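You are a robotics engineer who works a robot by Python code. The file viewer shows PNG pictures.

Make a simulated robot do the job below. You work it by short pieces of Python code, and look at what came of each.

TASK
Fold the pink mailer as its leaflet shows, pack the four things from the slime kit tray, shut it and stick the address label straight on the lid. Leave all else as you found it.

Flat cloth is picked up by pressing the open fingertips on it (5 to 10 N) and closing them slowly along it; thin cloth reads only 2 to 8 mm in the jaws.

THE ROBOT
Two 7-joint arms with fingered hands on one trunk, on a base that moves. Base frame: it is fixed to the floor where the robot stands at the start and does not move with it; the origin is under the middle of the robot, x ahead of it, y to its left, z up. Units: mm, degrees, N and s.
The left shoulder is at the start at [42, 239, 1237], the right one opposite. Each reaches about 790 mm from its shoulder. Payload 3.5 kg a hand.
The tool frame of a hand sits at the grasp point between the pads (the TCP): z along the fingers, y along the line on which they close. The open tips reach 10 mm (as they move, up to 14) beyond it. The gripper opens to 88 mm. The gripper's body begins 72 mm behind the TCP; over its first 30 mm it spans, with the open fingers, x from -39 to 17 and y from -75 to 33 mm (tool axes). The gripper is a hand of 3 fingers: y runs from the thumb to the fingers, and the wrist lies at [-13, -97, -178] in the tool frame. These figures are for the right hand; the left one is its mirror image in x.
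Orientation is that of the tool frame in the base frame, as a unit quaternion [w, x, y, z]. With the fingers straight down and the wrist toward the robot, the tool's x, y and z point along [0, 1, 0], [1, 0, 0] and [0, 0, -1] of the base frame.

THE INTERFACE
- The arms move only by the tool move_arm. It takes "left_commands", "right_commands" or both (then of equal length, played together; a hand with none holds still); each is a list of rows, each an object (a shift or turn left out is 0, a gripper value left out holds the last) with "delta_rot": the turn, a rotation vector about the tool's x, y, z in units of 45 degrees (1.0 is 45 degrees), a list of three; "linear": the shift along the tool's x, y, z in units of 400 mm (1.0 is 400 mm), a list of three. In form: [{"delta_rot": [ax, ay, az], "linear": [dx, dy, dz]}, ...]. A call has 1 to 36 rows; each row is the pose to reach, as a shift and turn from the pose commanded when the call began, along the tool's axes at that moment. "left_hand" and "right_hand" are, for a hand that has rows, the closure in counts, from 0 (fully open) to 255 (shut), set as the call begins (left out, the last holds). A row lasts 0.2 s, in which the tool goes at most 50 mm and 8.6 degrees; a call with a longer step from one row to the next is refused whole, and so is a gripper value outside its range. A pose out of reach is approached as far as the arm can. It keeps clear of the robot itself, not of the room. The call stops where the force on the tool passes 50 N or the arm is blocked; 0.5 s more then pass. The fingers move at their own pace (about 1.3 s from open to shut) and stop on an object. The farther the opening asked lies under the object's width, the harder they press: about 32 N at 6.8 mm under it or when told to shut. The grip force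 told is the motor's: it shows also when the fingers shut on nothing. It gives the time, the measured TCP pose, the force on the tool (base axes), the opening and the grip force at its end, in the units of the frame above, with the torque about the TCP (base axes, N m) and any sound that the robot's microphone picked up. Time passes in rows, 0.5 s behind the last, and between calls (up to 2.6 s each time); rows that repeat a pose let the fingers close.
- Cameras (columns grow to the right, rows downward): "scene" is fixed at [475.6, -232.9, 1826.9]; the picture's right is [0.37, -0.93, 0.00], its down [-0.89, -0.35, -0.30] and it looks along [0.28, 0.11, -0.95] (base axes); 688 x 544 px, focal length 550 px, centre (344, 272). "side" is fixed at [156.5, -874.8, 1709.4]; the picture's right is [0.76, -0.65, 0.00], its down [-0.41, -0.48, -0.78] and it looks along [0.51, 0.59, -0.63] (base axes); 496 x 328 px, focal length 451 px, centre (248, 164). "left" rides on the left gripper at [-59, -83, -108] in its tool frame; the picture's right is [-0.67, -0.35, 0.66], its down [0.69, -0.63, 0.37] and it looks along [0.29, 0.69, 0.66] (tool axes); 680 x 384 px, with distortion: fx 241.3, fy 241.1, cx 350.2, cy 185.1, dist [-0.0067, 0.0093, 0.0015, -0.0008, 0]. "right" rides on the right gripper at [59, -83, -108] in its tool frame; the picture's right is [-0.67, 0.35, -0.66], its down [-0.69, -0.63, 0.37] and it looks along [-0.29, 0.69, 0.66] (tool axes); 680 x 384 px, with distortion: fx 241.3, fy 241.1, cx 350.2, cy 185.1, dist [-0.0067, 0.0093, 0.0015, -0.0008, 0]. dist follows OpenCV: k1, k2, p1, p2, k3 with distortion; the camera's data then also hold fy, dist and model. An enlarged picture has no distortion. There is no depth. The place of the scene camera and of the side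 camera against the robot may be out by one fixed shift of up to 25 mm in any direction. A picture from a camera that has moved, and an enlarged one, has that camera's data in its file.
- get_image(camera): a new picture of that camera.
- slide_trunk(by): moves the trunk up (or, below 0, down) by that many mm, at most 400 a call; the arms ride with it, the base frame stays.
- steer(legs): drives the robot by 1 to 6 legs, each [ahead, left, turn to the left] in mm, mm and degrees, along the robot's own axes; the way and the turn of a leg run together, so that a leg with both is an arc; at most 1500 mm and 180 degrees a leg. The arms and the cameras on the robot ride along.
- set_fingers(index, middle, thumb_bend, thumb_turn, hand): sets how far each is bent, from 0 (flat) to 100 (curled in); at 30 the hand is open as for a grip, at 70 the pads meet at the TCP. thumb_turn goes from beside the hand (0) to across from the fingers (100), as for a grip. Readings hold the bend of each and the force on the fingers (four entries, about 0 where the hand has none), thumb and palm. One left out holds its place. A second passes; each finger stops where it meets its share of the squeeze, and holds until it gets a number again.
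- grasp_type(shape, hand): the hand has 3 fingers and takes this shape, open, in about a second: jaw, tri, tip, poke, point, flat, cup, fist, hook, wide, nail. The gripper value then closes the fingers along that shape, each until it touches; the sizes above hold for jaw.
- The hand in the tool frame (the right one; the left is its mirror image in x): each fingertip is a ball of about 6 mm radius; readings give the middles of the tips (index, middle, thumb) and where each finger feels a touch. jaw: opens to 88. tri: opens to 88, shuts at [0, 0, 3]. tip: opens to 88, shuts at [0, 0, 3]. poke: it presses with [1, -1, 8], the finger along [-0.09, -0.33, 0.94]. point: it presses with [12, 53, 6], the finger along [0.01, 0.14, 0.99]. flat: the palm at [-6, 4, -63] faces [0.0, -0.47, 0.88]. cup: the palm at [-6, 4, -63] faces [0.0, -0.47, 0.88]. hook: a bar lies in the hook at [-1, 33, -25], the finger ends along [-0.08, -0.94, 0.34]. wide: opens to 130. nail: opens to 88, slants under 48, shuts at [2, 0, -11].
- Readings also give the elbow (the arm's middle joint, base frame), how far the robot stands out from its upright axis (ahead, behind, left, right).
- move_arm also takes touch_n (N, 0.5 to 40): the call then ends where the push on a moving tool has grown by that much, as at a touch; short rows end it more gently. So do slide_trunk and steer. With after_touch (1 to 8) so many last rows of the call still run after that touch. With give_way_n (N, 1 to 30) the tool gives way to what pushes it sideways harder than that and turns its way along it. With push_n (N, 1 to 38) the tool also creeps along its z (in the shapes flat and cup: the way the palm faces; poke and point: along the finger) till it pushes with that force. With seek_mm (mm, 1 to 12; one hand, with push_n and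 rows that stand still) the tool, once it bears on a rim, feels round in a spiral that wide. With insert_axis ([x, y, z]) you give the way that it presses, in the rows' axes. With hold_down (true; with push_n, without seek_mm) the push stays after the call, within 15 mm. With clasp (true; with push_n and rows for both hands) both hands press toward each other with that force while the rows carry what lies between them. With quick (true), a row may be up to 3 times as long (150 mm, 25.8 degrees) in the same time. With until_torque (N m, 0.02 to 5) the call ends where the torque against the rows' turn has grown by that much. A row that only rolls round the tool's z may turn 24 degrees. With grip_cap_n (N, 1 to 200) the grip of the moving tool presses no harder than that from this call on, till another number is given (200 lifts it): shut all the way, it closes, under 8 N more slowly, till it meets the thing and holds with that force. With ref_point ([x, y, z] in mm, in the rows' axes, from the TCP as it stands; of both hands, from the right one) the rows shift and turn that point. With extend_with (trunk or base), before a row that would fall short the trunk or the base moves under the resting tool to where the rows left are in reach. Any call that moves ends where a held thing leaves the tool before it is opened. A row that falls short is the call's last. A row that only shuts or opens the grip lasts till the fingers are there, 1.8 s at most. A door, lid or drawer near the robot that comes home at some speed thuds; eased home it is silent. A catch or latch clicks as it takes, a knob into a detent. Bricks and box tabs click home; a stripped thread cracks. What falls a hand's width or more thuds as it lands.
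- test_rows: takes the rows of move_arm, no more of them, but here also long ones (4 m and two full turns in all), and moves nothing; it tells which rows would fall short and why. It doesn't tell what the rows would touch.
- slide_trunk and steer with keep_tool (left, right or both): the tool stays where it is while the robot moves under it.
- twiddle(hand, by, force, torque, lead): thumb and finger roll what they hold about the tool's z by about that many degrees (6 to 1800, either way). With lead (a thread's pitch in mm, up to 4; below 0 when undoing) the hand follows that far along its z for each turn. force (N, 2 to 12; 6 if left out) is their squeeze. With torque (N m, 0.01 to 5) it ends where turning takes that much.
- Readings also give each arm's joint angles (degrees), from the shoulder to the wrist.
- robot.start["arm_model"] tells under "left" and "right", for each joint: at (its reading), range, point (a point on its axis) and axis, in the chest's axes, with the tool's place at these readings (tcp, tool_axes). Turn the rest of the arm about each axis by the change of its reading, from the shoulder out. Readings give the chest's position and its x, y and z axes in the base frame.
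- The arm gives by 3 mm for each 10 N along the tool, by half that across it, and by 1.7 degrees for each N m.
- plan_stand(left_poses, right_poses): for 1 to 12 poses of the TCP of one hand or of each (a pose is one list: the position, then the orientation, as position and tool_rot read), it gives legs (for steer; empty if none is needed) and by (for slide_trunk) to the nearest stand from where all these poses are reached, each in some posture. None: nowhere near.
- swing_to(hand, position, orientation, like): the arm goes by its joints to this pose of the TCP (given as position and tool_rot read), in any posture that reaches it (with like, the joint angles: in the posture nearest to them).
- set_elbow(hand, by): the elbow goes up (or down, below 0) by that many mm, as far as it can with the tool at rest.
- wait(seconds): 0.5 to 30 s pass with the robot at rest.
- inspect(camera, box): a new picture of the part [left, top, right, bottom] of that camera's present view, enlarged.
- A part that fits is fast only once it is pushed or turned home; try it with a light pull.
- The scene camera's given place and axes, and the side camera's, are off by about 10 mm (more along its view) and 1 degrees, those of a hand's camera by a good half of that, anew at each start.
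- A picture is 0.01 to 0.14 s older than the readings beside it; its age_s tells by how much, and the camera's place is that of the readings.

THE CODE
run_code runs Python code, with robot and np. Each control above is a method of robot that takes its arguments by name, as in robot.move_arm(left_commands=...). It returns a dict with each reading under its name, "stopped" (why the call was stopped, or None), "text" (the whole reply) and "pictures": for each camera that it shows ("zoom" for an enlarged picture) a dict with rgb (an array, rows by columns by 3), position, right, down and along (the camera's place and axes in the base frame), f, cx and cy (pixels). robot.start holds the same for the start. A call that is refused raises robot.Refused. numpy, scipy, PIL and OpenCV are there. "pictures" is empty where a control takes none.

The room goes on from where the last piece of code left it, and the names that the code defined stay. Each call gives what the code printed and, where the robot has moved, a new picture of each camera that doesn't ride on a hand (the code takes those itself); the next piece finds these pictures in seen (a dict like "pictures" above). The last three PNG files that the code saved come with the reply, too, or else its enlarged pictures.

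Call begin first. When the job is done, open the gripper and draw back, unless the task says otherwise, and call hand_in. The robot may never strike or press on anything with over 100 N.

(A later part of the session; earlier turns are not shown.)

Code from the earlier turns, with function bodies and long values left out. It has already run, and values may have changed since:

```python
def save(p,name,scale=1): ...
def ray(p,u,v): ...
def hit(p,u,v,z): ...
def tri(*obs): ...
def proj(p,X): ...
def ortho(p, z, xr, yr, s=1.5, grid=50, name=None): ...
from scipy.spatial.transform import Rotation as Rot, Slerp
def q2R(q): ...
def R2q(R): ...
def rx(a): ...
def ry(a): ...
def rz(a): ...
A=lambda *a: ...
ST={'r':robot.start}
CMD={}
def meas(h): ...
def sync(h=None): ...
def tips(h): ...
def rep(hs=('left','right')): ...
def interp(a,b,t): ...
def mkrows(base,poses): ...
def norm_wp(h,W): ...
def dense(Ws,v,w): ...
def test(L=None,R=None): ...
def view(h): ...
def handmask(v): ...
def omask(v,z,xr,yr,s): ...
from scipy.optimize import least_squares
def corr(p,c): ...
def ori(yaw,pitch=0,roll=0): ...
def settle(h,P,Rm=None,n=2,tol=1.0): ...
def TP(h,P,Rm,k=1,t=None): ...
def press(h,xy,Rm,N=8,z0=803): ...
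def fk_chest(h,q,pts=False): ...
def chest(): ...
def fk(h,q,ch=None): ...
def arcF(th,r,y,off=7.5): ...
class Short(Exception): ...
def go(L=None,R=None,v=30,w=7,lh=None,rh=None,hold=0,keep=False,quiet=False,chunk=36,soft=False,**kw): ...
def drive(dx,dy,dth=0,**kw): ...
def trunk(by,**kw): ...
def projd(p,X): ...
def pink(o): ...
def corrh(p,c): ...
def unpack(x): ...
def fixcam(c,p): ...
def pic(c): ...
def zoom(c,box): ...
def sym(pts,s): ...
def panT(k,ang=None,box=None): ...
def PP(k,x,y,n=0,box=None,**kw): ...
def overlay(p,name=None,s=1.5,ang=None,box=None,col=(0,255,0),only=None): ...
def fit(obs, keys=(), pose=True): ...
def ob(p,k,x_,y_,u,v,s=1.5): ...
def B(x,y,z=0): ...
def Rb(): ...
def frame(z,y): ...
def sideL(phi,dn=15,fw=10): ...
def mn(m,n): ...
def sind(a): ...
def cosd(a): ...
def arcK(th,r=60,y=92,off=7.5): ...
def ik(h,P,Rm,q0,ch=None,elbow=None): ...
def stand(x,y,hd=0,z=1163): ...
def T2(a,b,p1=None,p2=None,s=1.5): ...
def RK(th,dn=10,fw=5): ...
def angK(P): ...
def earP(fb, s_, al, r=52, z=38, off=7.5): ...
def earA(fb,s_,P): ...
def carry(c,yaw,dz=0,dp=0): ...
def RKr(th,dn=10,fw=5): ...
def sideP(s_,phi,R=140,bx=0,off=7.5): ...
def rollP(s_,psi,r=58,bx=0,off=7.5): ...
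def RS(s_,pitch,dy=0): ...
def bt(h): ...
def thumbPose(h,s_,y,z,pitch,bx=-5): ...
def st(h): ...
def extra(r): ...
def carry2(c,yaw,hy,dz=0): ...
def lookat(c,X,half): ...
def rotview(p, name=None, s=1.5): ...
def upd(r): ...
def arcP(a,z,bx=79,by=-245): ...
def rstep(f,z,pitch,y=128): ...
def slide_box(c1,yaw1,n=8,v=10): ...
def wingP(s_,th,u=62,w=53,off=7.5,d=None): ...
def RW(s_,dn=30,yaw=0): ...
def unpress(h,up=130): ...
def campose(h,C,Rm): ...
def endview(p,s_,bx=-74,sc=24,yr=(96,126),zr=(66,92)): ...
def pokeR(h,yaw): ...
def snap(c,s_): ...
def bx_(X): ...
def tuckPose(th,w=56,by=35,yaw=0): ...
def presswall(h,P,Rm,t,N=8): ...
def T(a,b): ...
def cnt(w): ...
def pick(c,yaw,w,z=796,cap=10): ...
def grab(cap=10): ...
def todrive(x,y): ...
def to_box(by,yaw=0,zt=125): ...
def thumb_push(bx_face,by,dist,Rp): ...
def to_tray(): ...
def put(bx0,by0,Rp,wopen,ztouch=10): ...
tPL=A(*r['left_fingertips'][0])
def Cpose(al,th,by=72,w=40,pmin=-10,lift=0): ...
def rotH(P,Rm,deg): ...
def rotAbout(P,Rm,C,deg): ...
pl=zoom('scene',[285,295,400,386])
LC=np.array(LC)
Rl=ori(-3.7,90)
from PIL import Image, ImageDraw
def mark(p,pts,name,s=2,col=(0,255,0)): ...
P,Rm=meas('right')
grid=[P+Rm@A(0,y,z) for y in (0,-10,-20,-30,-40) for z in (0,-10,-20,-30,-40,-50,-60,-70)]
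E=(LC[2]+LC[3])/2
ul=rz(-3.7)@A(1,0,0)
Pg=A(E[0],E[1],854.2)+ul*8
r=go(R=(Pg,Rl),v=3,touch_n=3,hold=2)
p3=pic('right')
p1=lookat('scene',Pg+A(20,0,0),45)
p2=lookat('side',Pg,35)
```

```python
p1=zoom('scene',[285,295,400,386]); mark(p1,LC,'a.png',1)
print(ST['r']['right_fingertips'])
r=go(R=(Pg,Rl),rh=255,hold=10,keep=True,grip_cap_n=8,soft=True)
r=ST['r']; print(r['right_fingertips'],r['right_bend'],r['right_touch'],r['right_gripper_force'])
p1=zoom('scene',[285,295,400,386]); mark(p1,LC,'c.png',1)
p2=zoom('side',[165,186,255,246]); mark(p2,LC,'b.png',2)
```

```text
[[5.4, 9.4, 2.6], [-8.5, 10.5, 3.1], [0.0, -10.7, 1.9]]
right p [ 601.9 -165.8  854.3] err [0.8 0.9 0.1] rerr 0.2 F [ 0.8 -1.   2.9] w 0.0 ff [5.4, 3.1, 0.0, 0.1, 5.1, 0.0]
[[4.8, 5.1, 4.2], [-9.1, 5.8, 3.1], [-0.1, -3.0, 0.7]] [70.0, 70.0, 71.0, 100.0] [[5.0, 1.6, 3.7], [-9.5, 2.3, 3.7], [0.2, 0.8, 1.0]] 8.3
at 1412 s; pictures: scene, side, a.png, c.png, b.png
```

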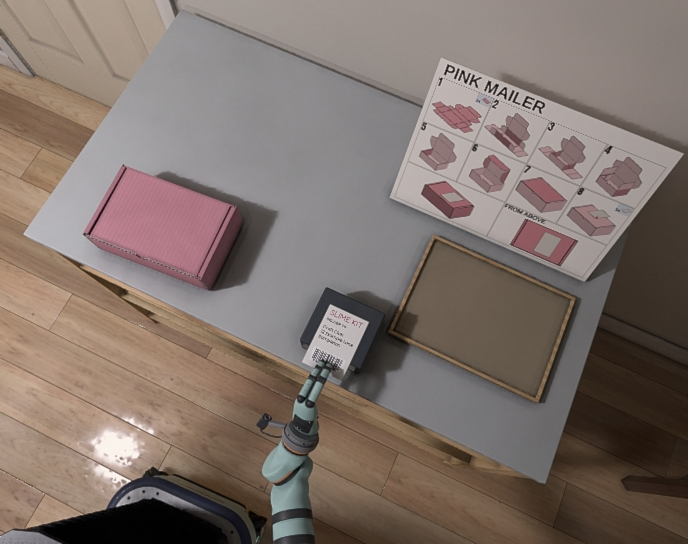

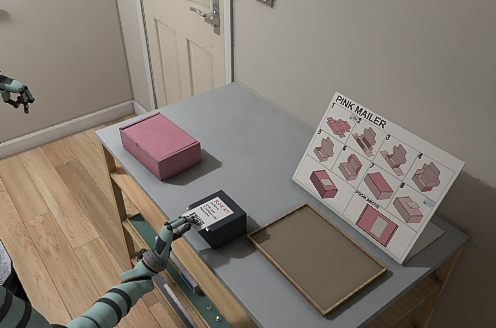

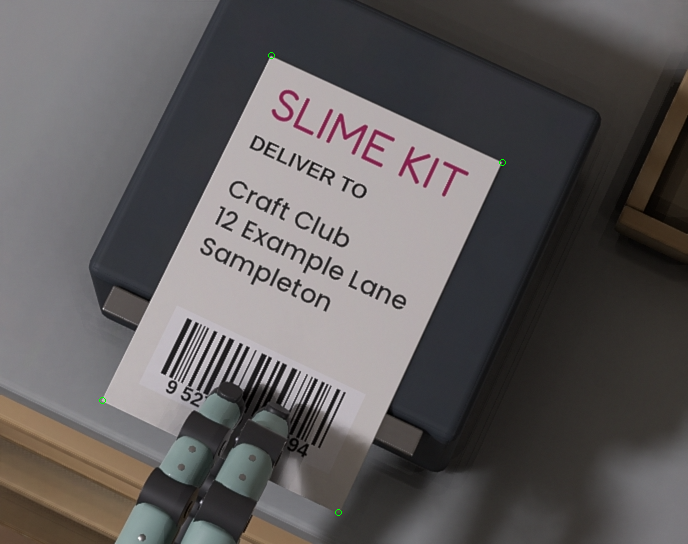

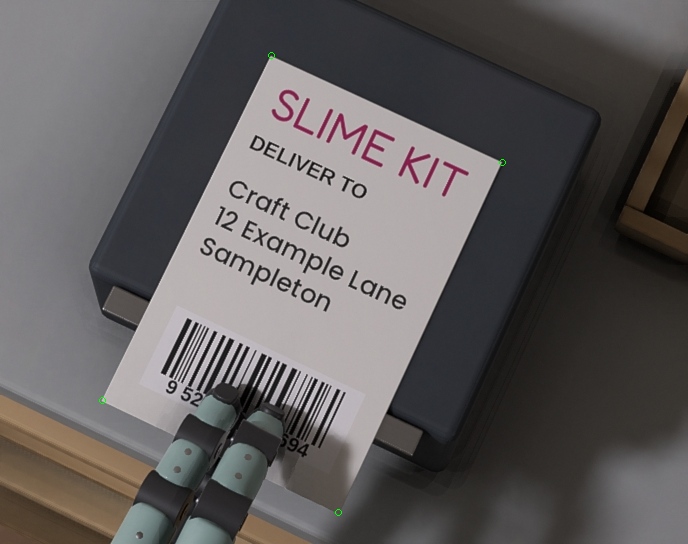

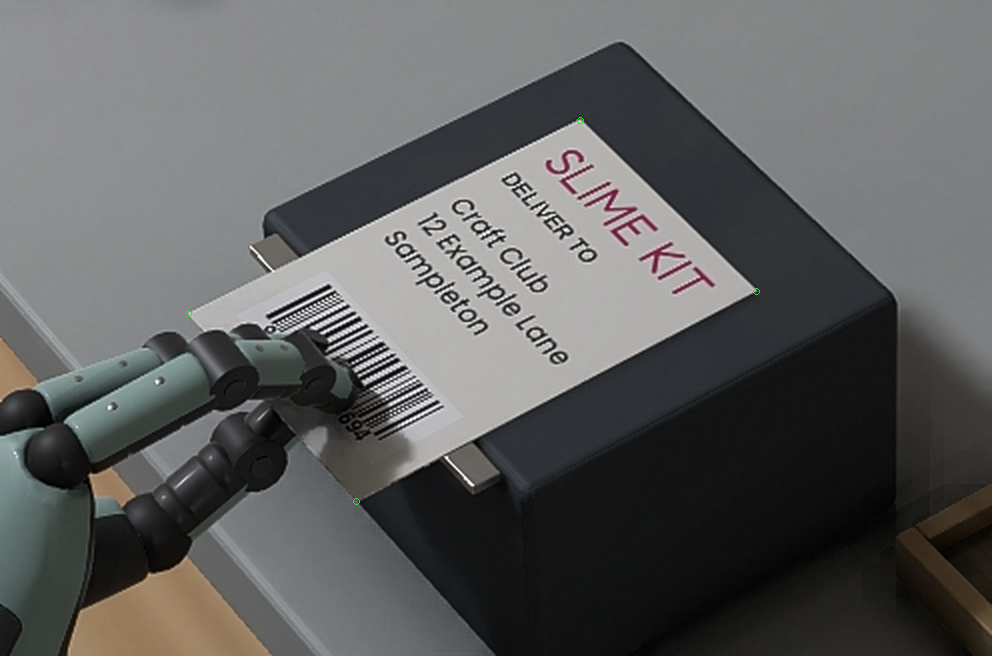

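```python
for d in (A(0,0,1.5),A(-2,0.1,3),A(-5,0.3,5),A(-9,0.6,8)):
    r=go(R=(Pg+d,Rl),v=1.5,hold=1,keep=True,soft=True,quiet=True)
    print(d,r['stopped'],r['right_contact_force'],r['right_finger forces'],r['right_fingertips'],r['right_touch'])
    if r['stopped'] or np.linalg.norm(r['right_contact_force'])>7: break
p1=zoom('scene',[285,295,400,386]); mark(p1,LC,'c.png',1)
p2=zoom('side',[165,186,255,246]); mark(p2,LC,'b.png',2)
```

```text
[0.  0.  1.5] None [-0.9, 1.2, 0.8] [4.5, 2.4, 0.1, 0.1, 5.9, 0.0] [[5.5, 5.8, 2.5], [-9.4, 6.0, 3.3], [-0.5, -4.3, 1.2]] [[5.0, 0.5, 3.1], [-9.3, 0.8, 3.1], [-0.1, 0.3, 0.9]]
[-2.   0.1  3. ] None [0.2, 0.0, -0.4] [3.7, 2.2, 0.1, 0.0, 5.7, 0.1] [[4.6, 3.7, 3.3], [-9.4, 6.0, 3.3], [0.7, -4.4, 1.0]] [[5.3, -0.7, 3.1], [-9.1, 0.1, 2.4], [-0.5, 0.1, 1.1]]
[-5.   0.3  5. ] None [-0.3, 0.3, 0.3] [3.7, 1.9, 0.0, 0.0, 5.8, 0.0] [[4.6, 3.7, 3.3], [-9.4, 6.0, 3.3], [0.7, -4.4, 1.0]] [[5.7, 0.3, 3.3], [-9.4, -0.1, 3.3], [0.3, -0.1, 1.6]]
[-9.   0.6  8. ] None [-0.7, 0.0, 0.5] [3.7, 2.0, 0.1, 0.1, 5.7, 0.0] [[4.6, 3.7, 3.3], [-9.4, 6.0, 3.3], [0.7, -4.4, 1.0]] [[5.0, -0.3, 3.4], [-9.4, -0.2, 3.4], [0.3, -0.2, 1.7]]
at 1415 s; pictures: scene, side, c.png, b.png
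```

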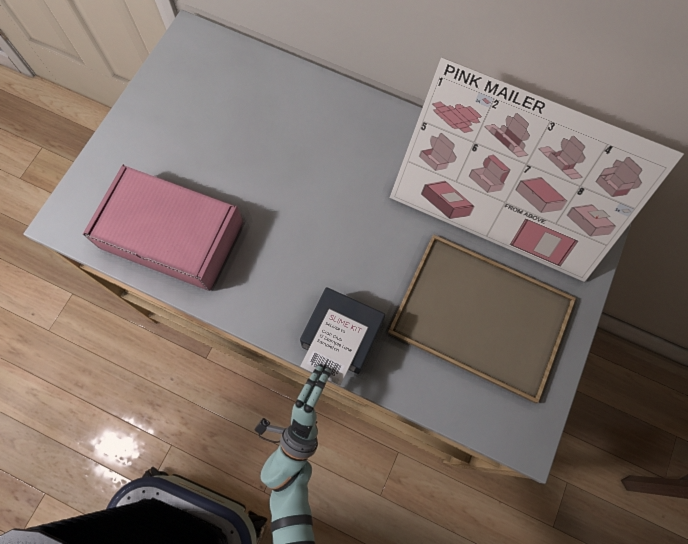

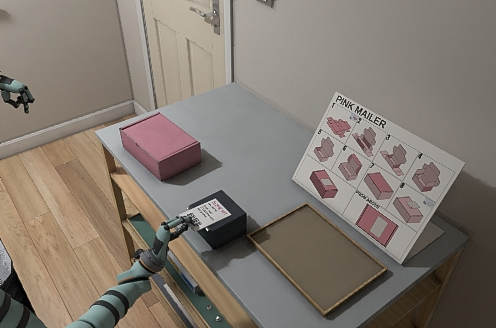

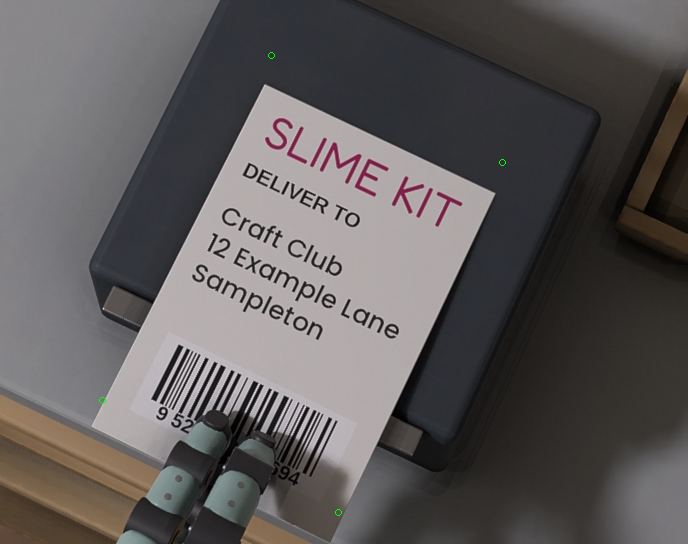

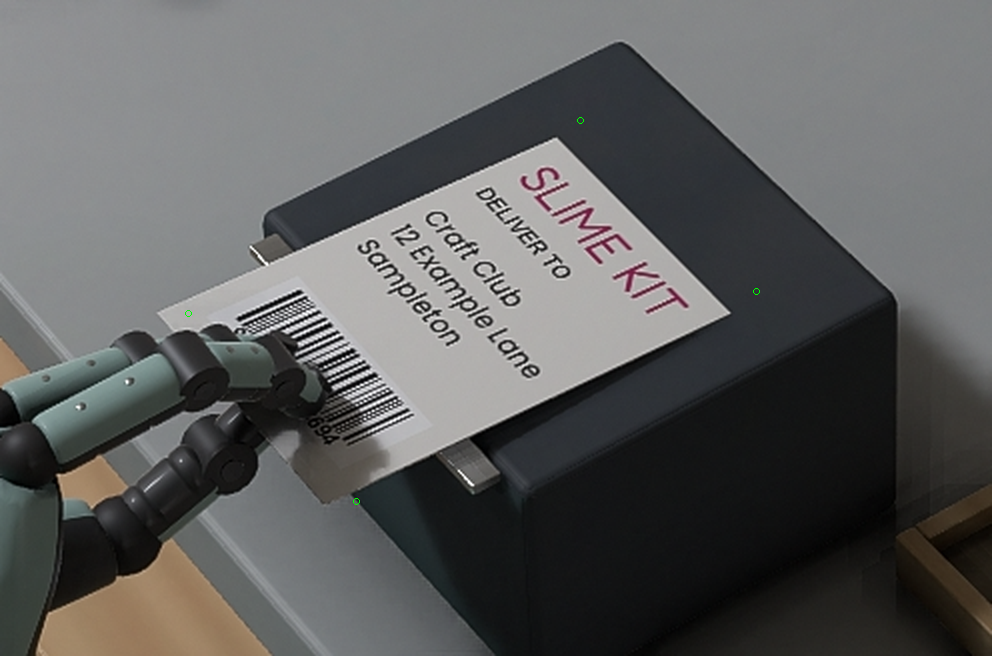

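```python
for d in (A(-9,0.6,20),A(-9,0.6,40),A(-9,0.6,75)):
    r=go(R=(Pg+d,Rl),v=4,hold=1,keep=True,soft=True,quiet=True)
    print(d,r['stopped'],r['right_contact_force'],r['right_finger forces'],r['right_fingertips'],r['right_touch'])
    if r['stopped']: break
Pc=meas('right')[0]+A(45,0,-10)
p1=lookat('scene',Pc,60); save(p1,'a.png',2)
p2=lookat('side',Pc,50); save(p2,'b.png',2)
p3=pic('right'); save(p3,'c.png',2)
```

```text
[-9.   0.6 20. ] None [0.4, 1.0, 0.5] [3.8, 2.0, 0.0, 0.1, 5.8, 0.1] [[4.6, 3.7, 3.3], [-9.1, 4.0, 3.1], [0.7, -4.4, 1.0]] [[5.5, 0.3, 3.2], [-8.0, 0.3, 1.9], [0.2, -0.6, 1.4]]
[-9.   0.6 40. ] None [0.8, 0.6, -0.7] [3.9, 2.0, 0.0, 0.0, 5.8, 0.0] [[4.6, 3.7, 3.3], [-9.1, 4.0, 3.1], [0.7, -4.4, 1.0]] [[4.4, 0.0, 2.9], [-8.8, -0.1, 1.7], [-0.2, 0.2, 1.4]]
[-9.   0.6 75. ] None [0.0, -0.3, -0.1] [3.9, 2.1, 0.0, 0.1, 5.8, 0.0] [[4.6, 3.7, 3.3], [-9.1, 4.0, 3.1], [0.7, -4.4, 1.0]] [[4.2, -0.6, 3.9], [-9.4, 0.1, 1.8], [-0.2, 0.1, 1.6]]
at 1419 s; pictures: scene, side, a.png, b.png, c.png
```

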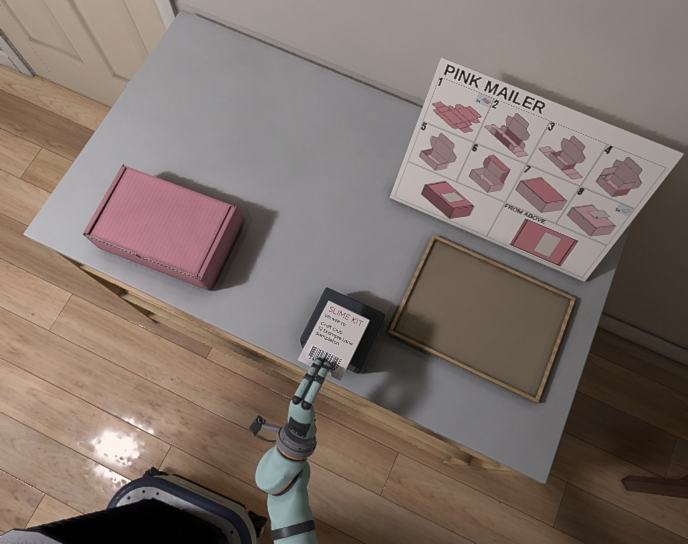

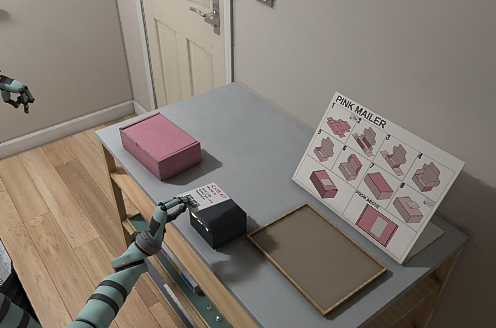

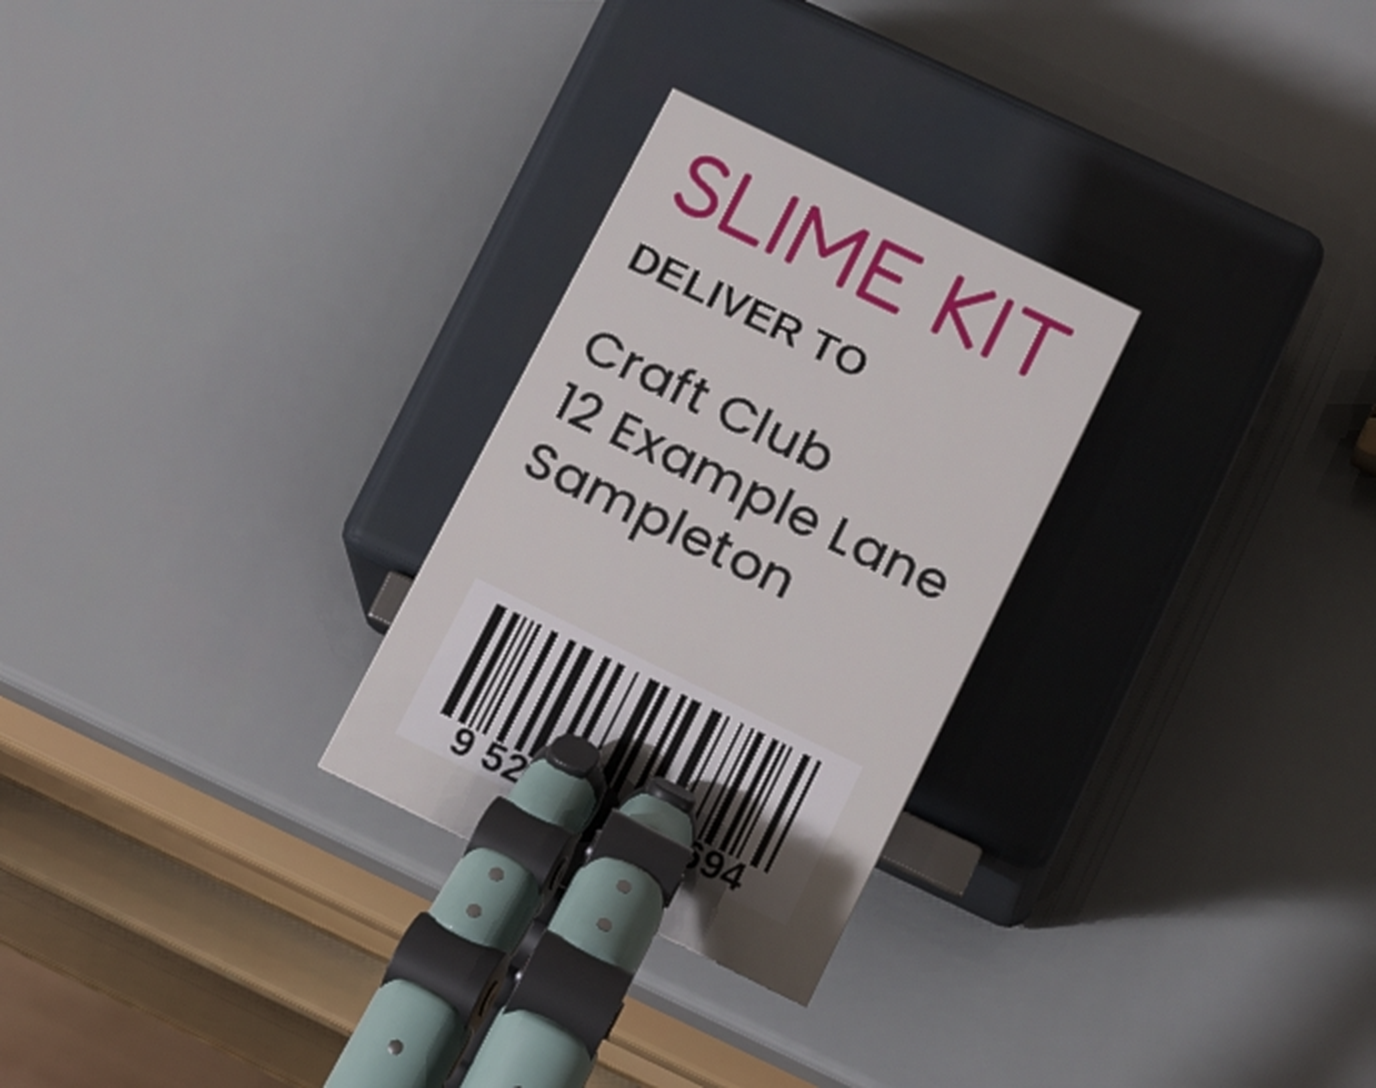

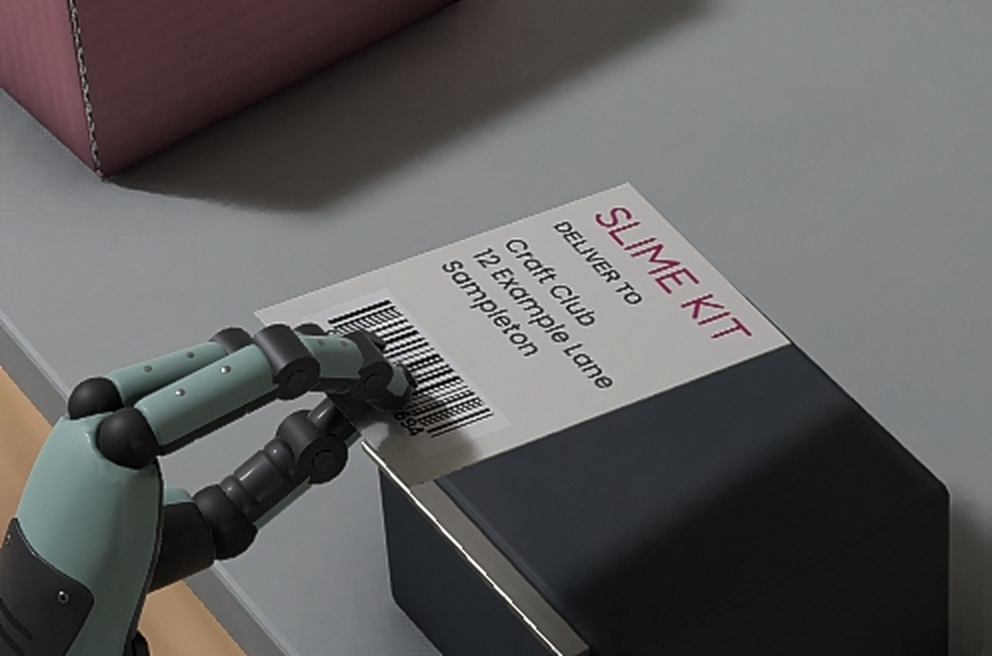

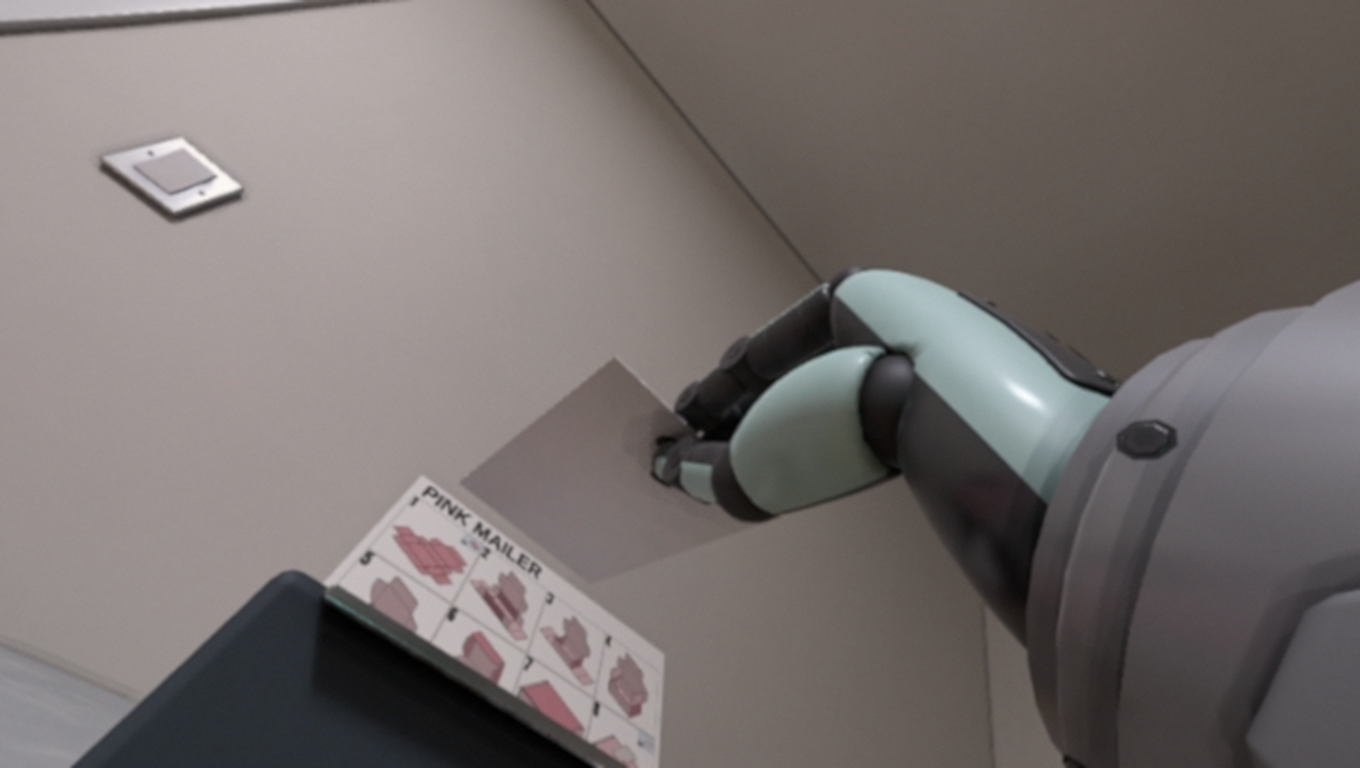

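```python
cs=[((673,88),(628,183)),((1141,312),(791,342)),((808,1006),(415,488)),((317,766),(253,313))]
LH=[]
for a,b in cs:
    X,res=tri((p1,a[0]/2,a[1]/2),(p2,b[0]/2,b[1]/2)); LH.append(X); print(X.round(1),np.round(res,2))
LH=np.array(LH); P,Rm=meas('right'); LT=(LH-P)@Rm; print(LT.round(1))
print([np.linalg.norm(LH[i]-LH[(i+1)%4]).round(1) for i in range(4)])
def labframe(C):
    ex=C[0]+C[1]-C[2]-C[3]; ey=C[0]+C[3]-C[1]-C[2]; ex/=np.linalg.norm(ex); ey-=ex*(ex@ey); ey/=np.linalg.norm(ey)
    return C.mean(0),np.c_[ex,ey,np.cross(ex,ey)]
c_,F_=labframe(LH); print(c_,Rot.from_matrix(F_).as_euler('ZYX',degrees=True))
print(projd(p3,LH)*2)
print(ST['r']['left_position'],ST['r']['left_joint angles'],ST['r']['left_elbow'],tPL)
```

```text
[ 700.3 -136.1  913.2] [0.1 0.1]
[ 694.6 -212.3  912.5] [0.3 0.3]
[ 582.2 -204.2  925.8] [0.8 0.8]
[ 587.  -127.8  927.5] [0.1 0.1]
[[ 36.  -15.1 106.8]
 [-40.4 -15.8 105.9]
 [-39.4  -2.6  -6.7]
 [ 37.2  -0.9  -6.7]]
[np.float64(76.4), np.float64(113.4), np.float64(76.6), np.float64(114.4)]
[ 641.  -170.1  919.7] [-4.2  6.9  0.9]
[[454.3 482.7]
 [587.7 586. ]
 [779.  523. ]
 [613.5 357.2]]
[424.9, 407.8, 990.0] [-18.3, 85.8, 30.5, 124.1, 117.7, -57.5, -0.7] [67.7, 608.1, 1126.7] [-0.2  6.1  4.1]
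at 1419 s; pictures: none, as the robot has not moved
```

```python
W=[(A(570,-160,950),ori(-3,86)),(A(545,-140,960),ori(0,82))]
r=test(R=W); assert 'every row' in r['text']
go(R=W,v=10,w=2,keep=True)
todrive(20,285)
rep()
todrive(150,285)
rep()
r=ST['r']; print(r['right_joint angles'],r['right_elbow'],r['right_touch'])
```

```text
every row is in reach
right fingertips at the last pose, as now bent (base frame): [[548.0, -135.0, 963.0], [548.0, -149.0, 963.0], [545.0, -140.0, 954.0]]
right p [ 545.1 -139.   959.3] err [ 0.1  1.  -0.7] rerr 0.3 F [0.5 0.1 0.3] w 0.6 ff [3.9, 1.9, 0.1, 0.0, 5.8, 0.0]
[19.7, 285.8, -1.5] None [544.0, 257.0, 608.0, 474.0]
left p [430.  626.5 990. ] err [0. 0. 0.] rerr 0.0 F [0. 1. 0.] w 0.0 ff [0.0, 0.0, 0.0, 0.0, 0.0, 0.1]
right p [549.7  77.5 958.1] err [0. 0. 0.] rerr 0.0 F [ 0.6  0.8 -0.7] w 0.6 ff [3.9, 2.0, 0.0, 0.1, 5.8, 0.0]
[157.3, 281.0, -1.5] None [544.0, 247.0, 607.0, 476.0]
left p [563.9 622.5 991.1] err [0. 0. 0.] rerr 0.0 F [ 0.9 -0.7 -0.5] w 0.0 ff [0.0, 0.1, 0.0, 0.0, 0.1, 0.0]
right p [681.2  73.9 959.9] err [0. 0. 0.] rerr 0.0 F [-1.1 -0.3 -0.1] w 0.6 ff [4.0, 2.0, 0.0, 0.1, 5.8, 0.0]
[15.2, 36.3, -32.8, 112.5, -78.5, -54.2, 127.3] [266.7, -119.3, 884.6] [[5.2, -0.3, 2.9], [-8.9, 0.3, 2.1], [-0.6, -0.4, 1.5]]
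at 1425 s; pictures: scene, side
```

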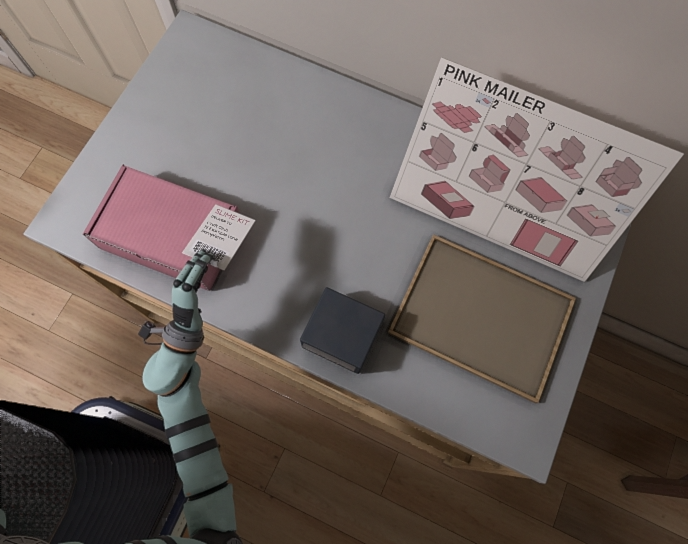

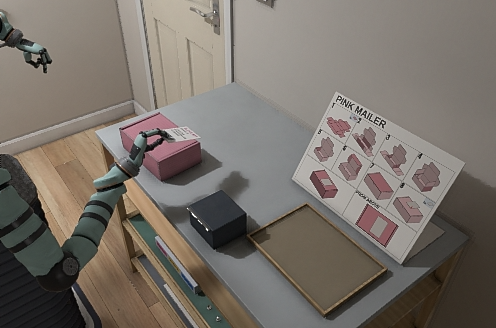

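```python
cT,FT=labframe(LT)   # label centre and axes in the tool frame
def labpose(dz,th=15,x=57,y=-20.6,yaw=0,zl=81):
    Fw=Rb()@rz(yaw)@ry(th); Rm=Fw@FT.T
    cw=B(x,y,zl+dz)-Fw@A(57,0,0)
    return (cw-Rm@cT,Rm)
print(labpose(0)[0],B(0,0,0))
W=[labpose(60),labpose(15)]
r=test(R=W+[labpose(0),(labpose(0)[0]+A(-45,0,5),labpose(0)[1])]); assert 'every row' in r['text']
RPL=pokeR('left',-50)
r=test(L=[TP('left',B(-20,260,220),pokeR('left',-45),t=tPL),TP('left',B(47,0,170),RPL,t=tPL),TP('left',B(47,-20.6,88),RPL,t=tPL)])
go(R=W,v=12,w=2,keep=True); settle('right',*labpose(15),tol=0.7)
r=ST['r']; print(r['right_joint angles'],r['right_elbow'],r['right_touch'])
p1=zoom('scene',[75,155,255,297]); save(p1,'a.png',2)
p2=zoom('side',[115,105,215,171]); save(p2,'b.png',2)
p3=pic('right'); save(p3,'c.png',2)
```

```text
[696.4 198.5 890.3] [742.4 218.3 779. ]
every row is in reach
right fingertips at the last pose, as now bent (base frame): [[655.0, 204.0, 898.0], [655.0, 190.0, 898.0], [652.0, 199.0, 890.0]]
every row is in reach
left fingertips at the last pose, as now bent (base frame): [[786.0, 201.0, 866.0], [785.0, 223.0, 903.0], [776.0, 213.0, 900.0]]
right p [697.  199.7 906.6] err [0.6 1.2 1.3] rerr 0.3 F [0.3 0.5 0.2] w 0.6 ff [3.9, 2.0, 0.0, 0.0, 5.8, 0.0]
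[23.4, 18.8, -44.3, 94.7, -86.8, -61.4, 128.7] [305.6, -25.7, 856.1] [[4.8, -0.2, 3.2], [-7.8, -0.1, 1.9], [0.2, -0.3, 2.6]]
at 1430 s; pictures: scene, side, a.png, b.png, c.png
```

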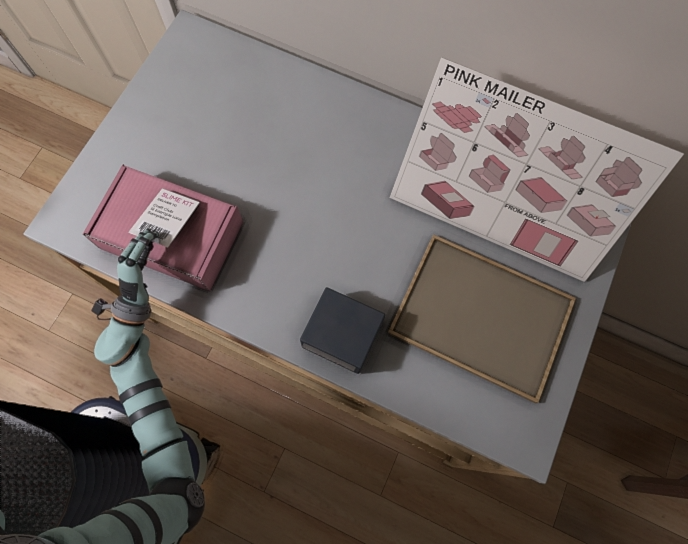

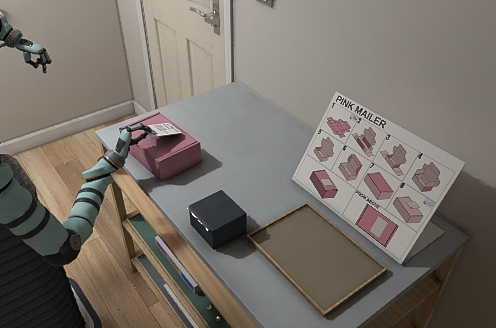

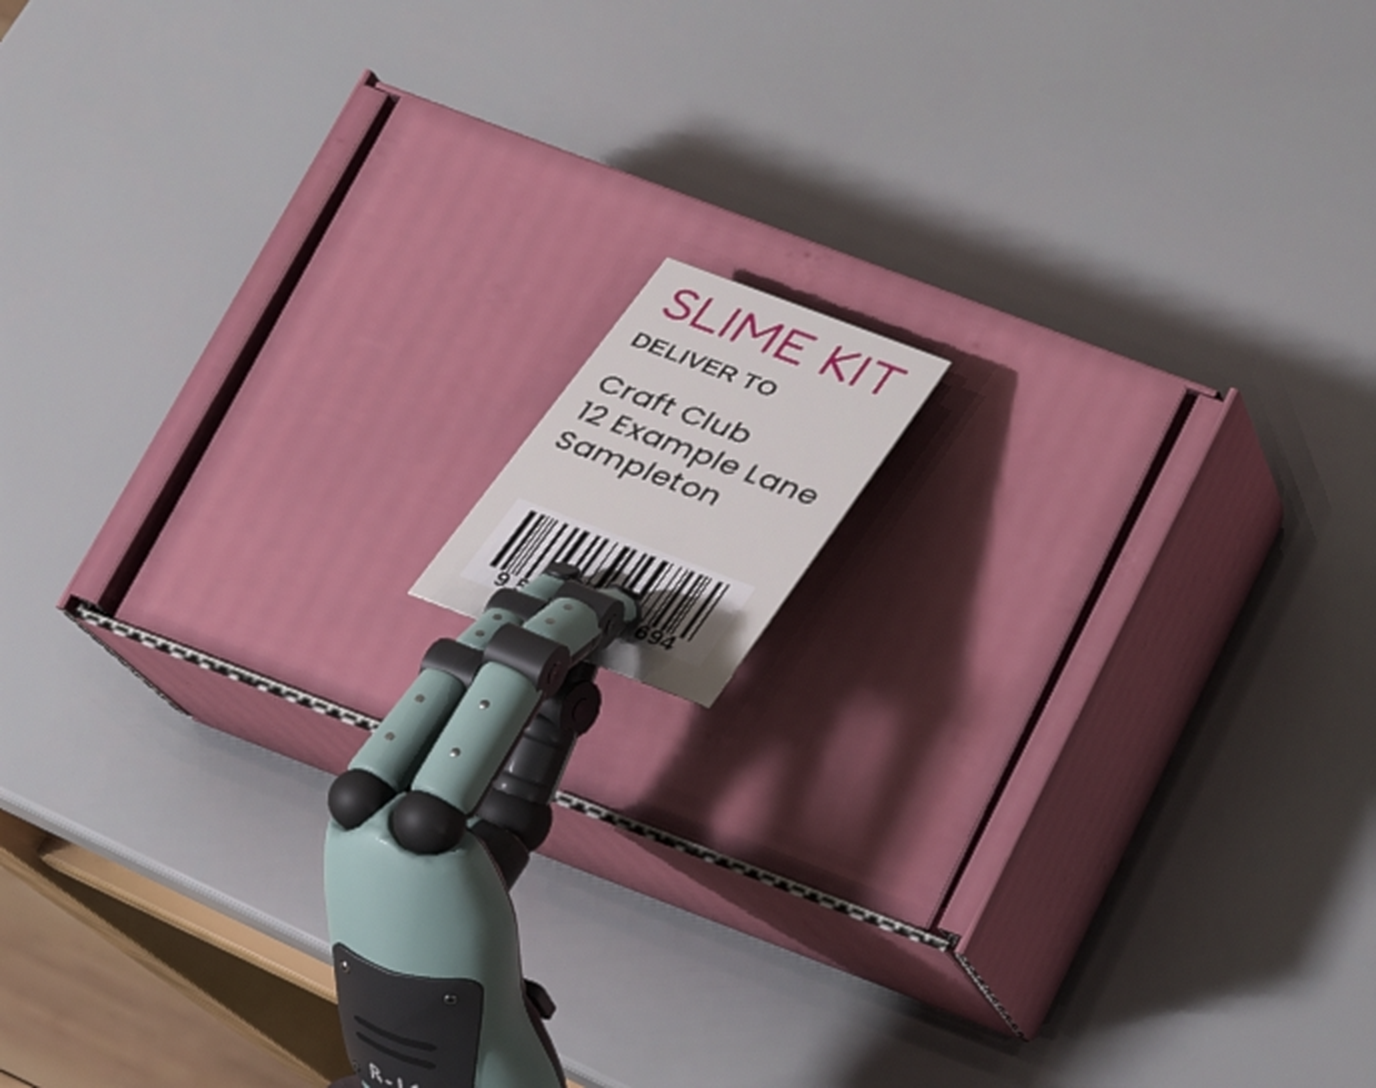

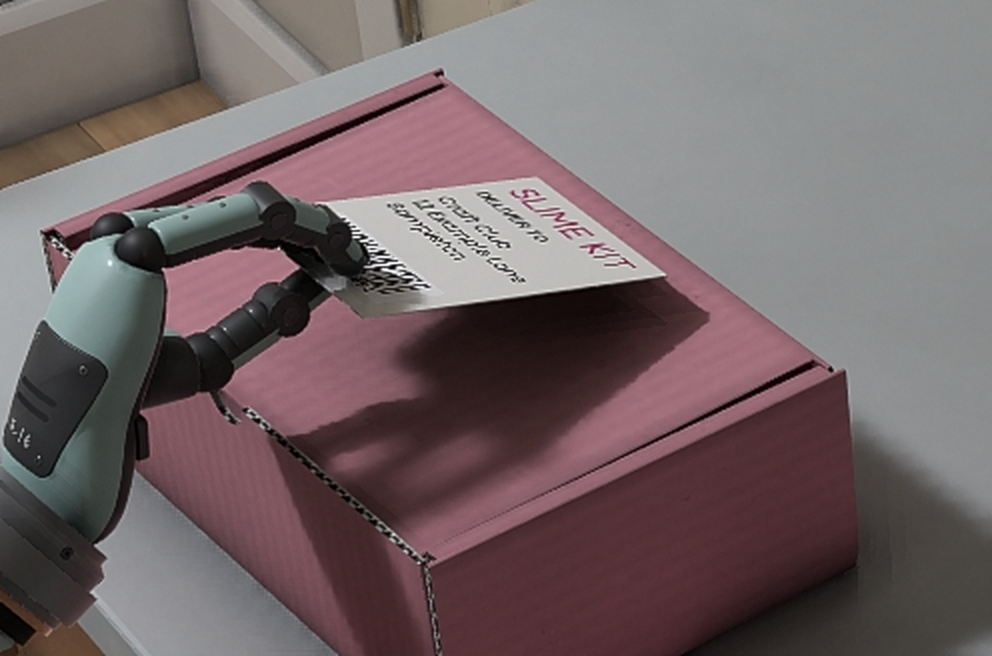

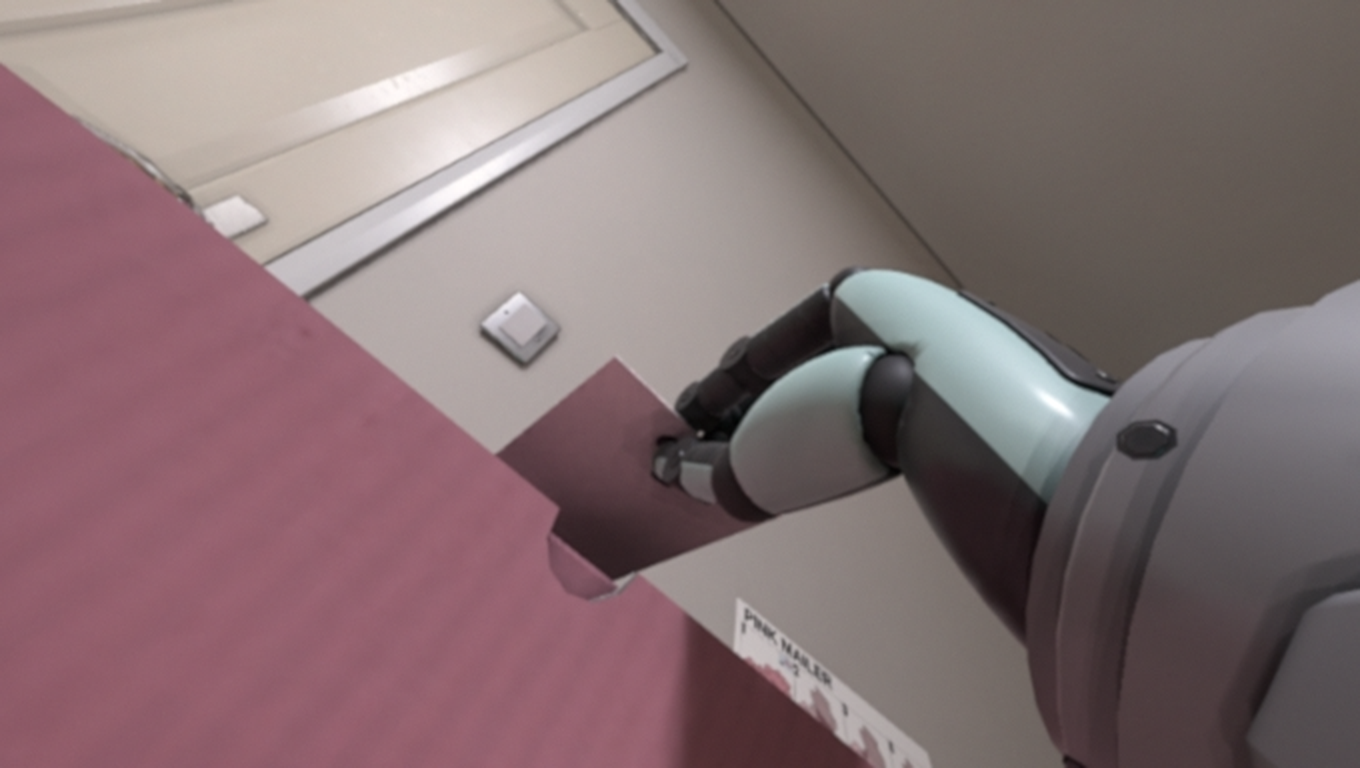

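```python
cs=[((667,258),(537,177)),((951,362),(666,276)),((709,708),(363,317))]
for a,b in cs:
    X,res=tri((p1,a[0]/2,a[1]/2),(p2,b[0]/2,b[1]/2)); print(bx_(X).round(1),np.round(res,2))
LOC=np.array([[57,38,0],[57,-38,0],[-57,-38,0],[-57,38,0]],float)
def labfit(obs,x0=None):
    def f(x):
        Fw=Rb()@Rot.from_euler('ZYX',x[3:],degrees=True).as_matrix(); c=B(*x[:3]); o=[]
        for p,k,u,v in obs: o+=list(np.ravel(projd(p,c+Fw@LOC[k]))[:2]-A(u,v,0)[:2])
        return np.array(o)
    s=least_squares(f,np.array([0,-20,100,0,10,0.]) if x0 is None else x0); x=s.x
    Fw=Rot.from_euler('ZYX',x[3:],degrees=True).as_matrix()
    print('centre',x[:3].round(1),'yaw,tilt,roll',x[3:].round(2),'far mid',(x[:3]+Fw@A(57,0,0)).round(1),'rms',np.sqrt(np.mean(s.fun**2)).round(2)); return x
x=labfit([(p1,0,667/2,258/2),(p1,1,951/2,362/2),(p1,2,709/2,708/2),(p1,3,408/2,594/2),(p2,0,537/2,177/2),(p2,1,666/2,276/2),(p2,2,363/2,317/2)])
```

```text
[53.3 18.  95.3] [0.2 0.2]
[ 53.2 -57.8  95. ] [0.1 0.1]
[-56.5 -58.3 129.5] [0.1 0.1]
centre [ -1.7 -20.2 112.3] yaw,tilt,roll [-0.2 16.8 -0.2] far mid [ 52.8 -20.3  95.8] rms 0.36
at 1430 s; pictures: none, as the robot has not moved
```

```python
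P,Rm=CMD['right']; Pm,_=meas('right')
Pn=Pm+Rb()@A(4.2,-0.3,0); Rn=rz(0.2)@Rm
go(R=(Pn+A(0,0,-6),Rn),v=3,keep=True,hold=1,quiet=True)
WL_=[TP('left',B(-20,260,220),pokeR('left',-45),t=tPL),TP('left',B(47,0,170),RPL,t=tPL),TP('left',B(48,-20.6,120),RPL,t=tPL)]
r=test(L=WL_); assert 'every row' in r['text']
go(L=WL_,v=25,hold=1)
settle('left',*WL_[-1],tol=0.7)
go(R=(Pn+A(0,0,-15.5),Rn),v=2,keep=True,hold=2)
print(bt('left').round(1), meas('right')[0]-Pn)
p1=zoom('scene',[75,155,255,297]); save(p1,'a.png',2)
p2=zoom('side',[115,105,215,171]); save(p2,'b.png',2)
p3=pic('left'); save(p3,'c.png',2)
```

```text
every row is in reach
left fingertips at the last pose, as now bent (base frame): [[787.0, 201.0, 898.0], [786.0, 223.0, 935.0], [777.0, 212.0, 932.0]]
left p [787.4 204.4 899.7] err [ 1.1  0.6 -1.1] rerr 0.3 F [0.5 0.1 1.2] w 0.0 ff [0.0, 0.1, 0.0, 0.0, 0.0, 0.1]
right p [699.1 197.2 893.3] err [-1.2 -1.2  2.1] rerr 0.2 F [ 0.7 -0.2 -1. ] w 0.2 ff [3.7, 1.9, 0.0, 0.0, 5.6, 0.0]
[[ 43.7 -17.6 120.5]
 [ 43.1   5.1 157.5]
 [ 34.   -4.8 153.9]] [ -1.2  -1.2 -13.4]
at 1439 s; pictures: scene, side, a.png, b.png, c.png
```

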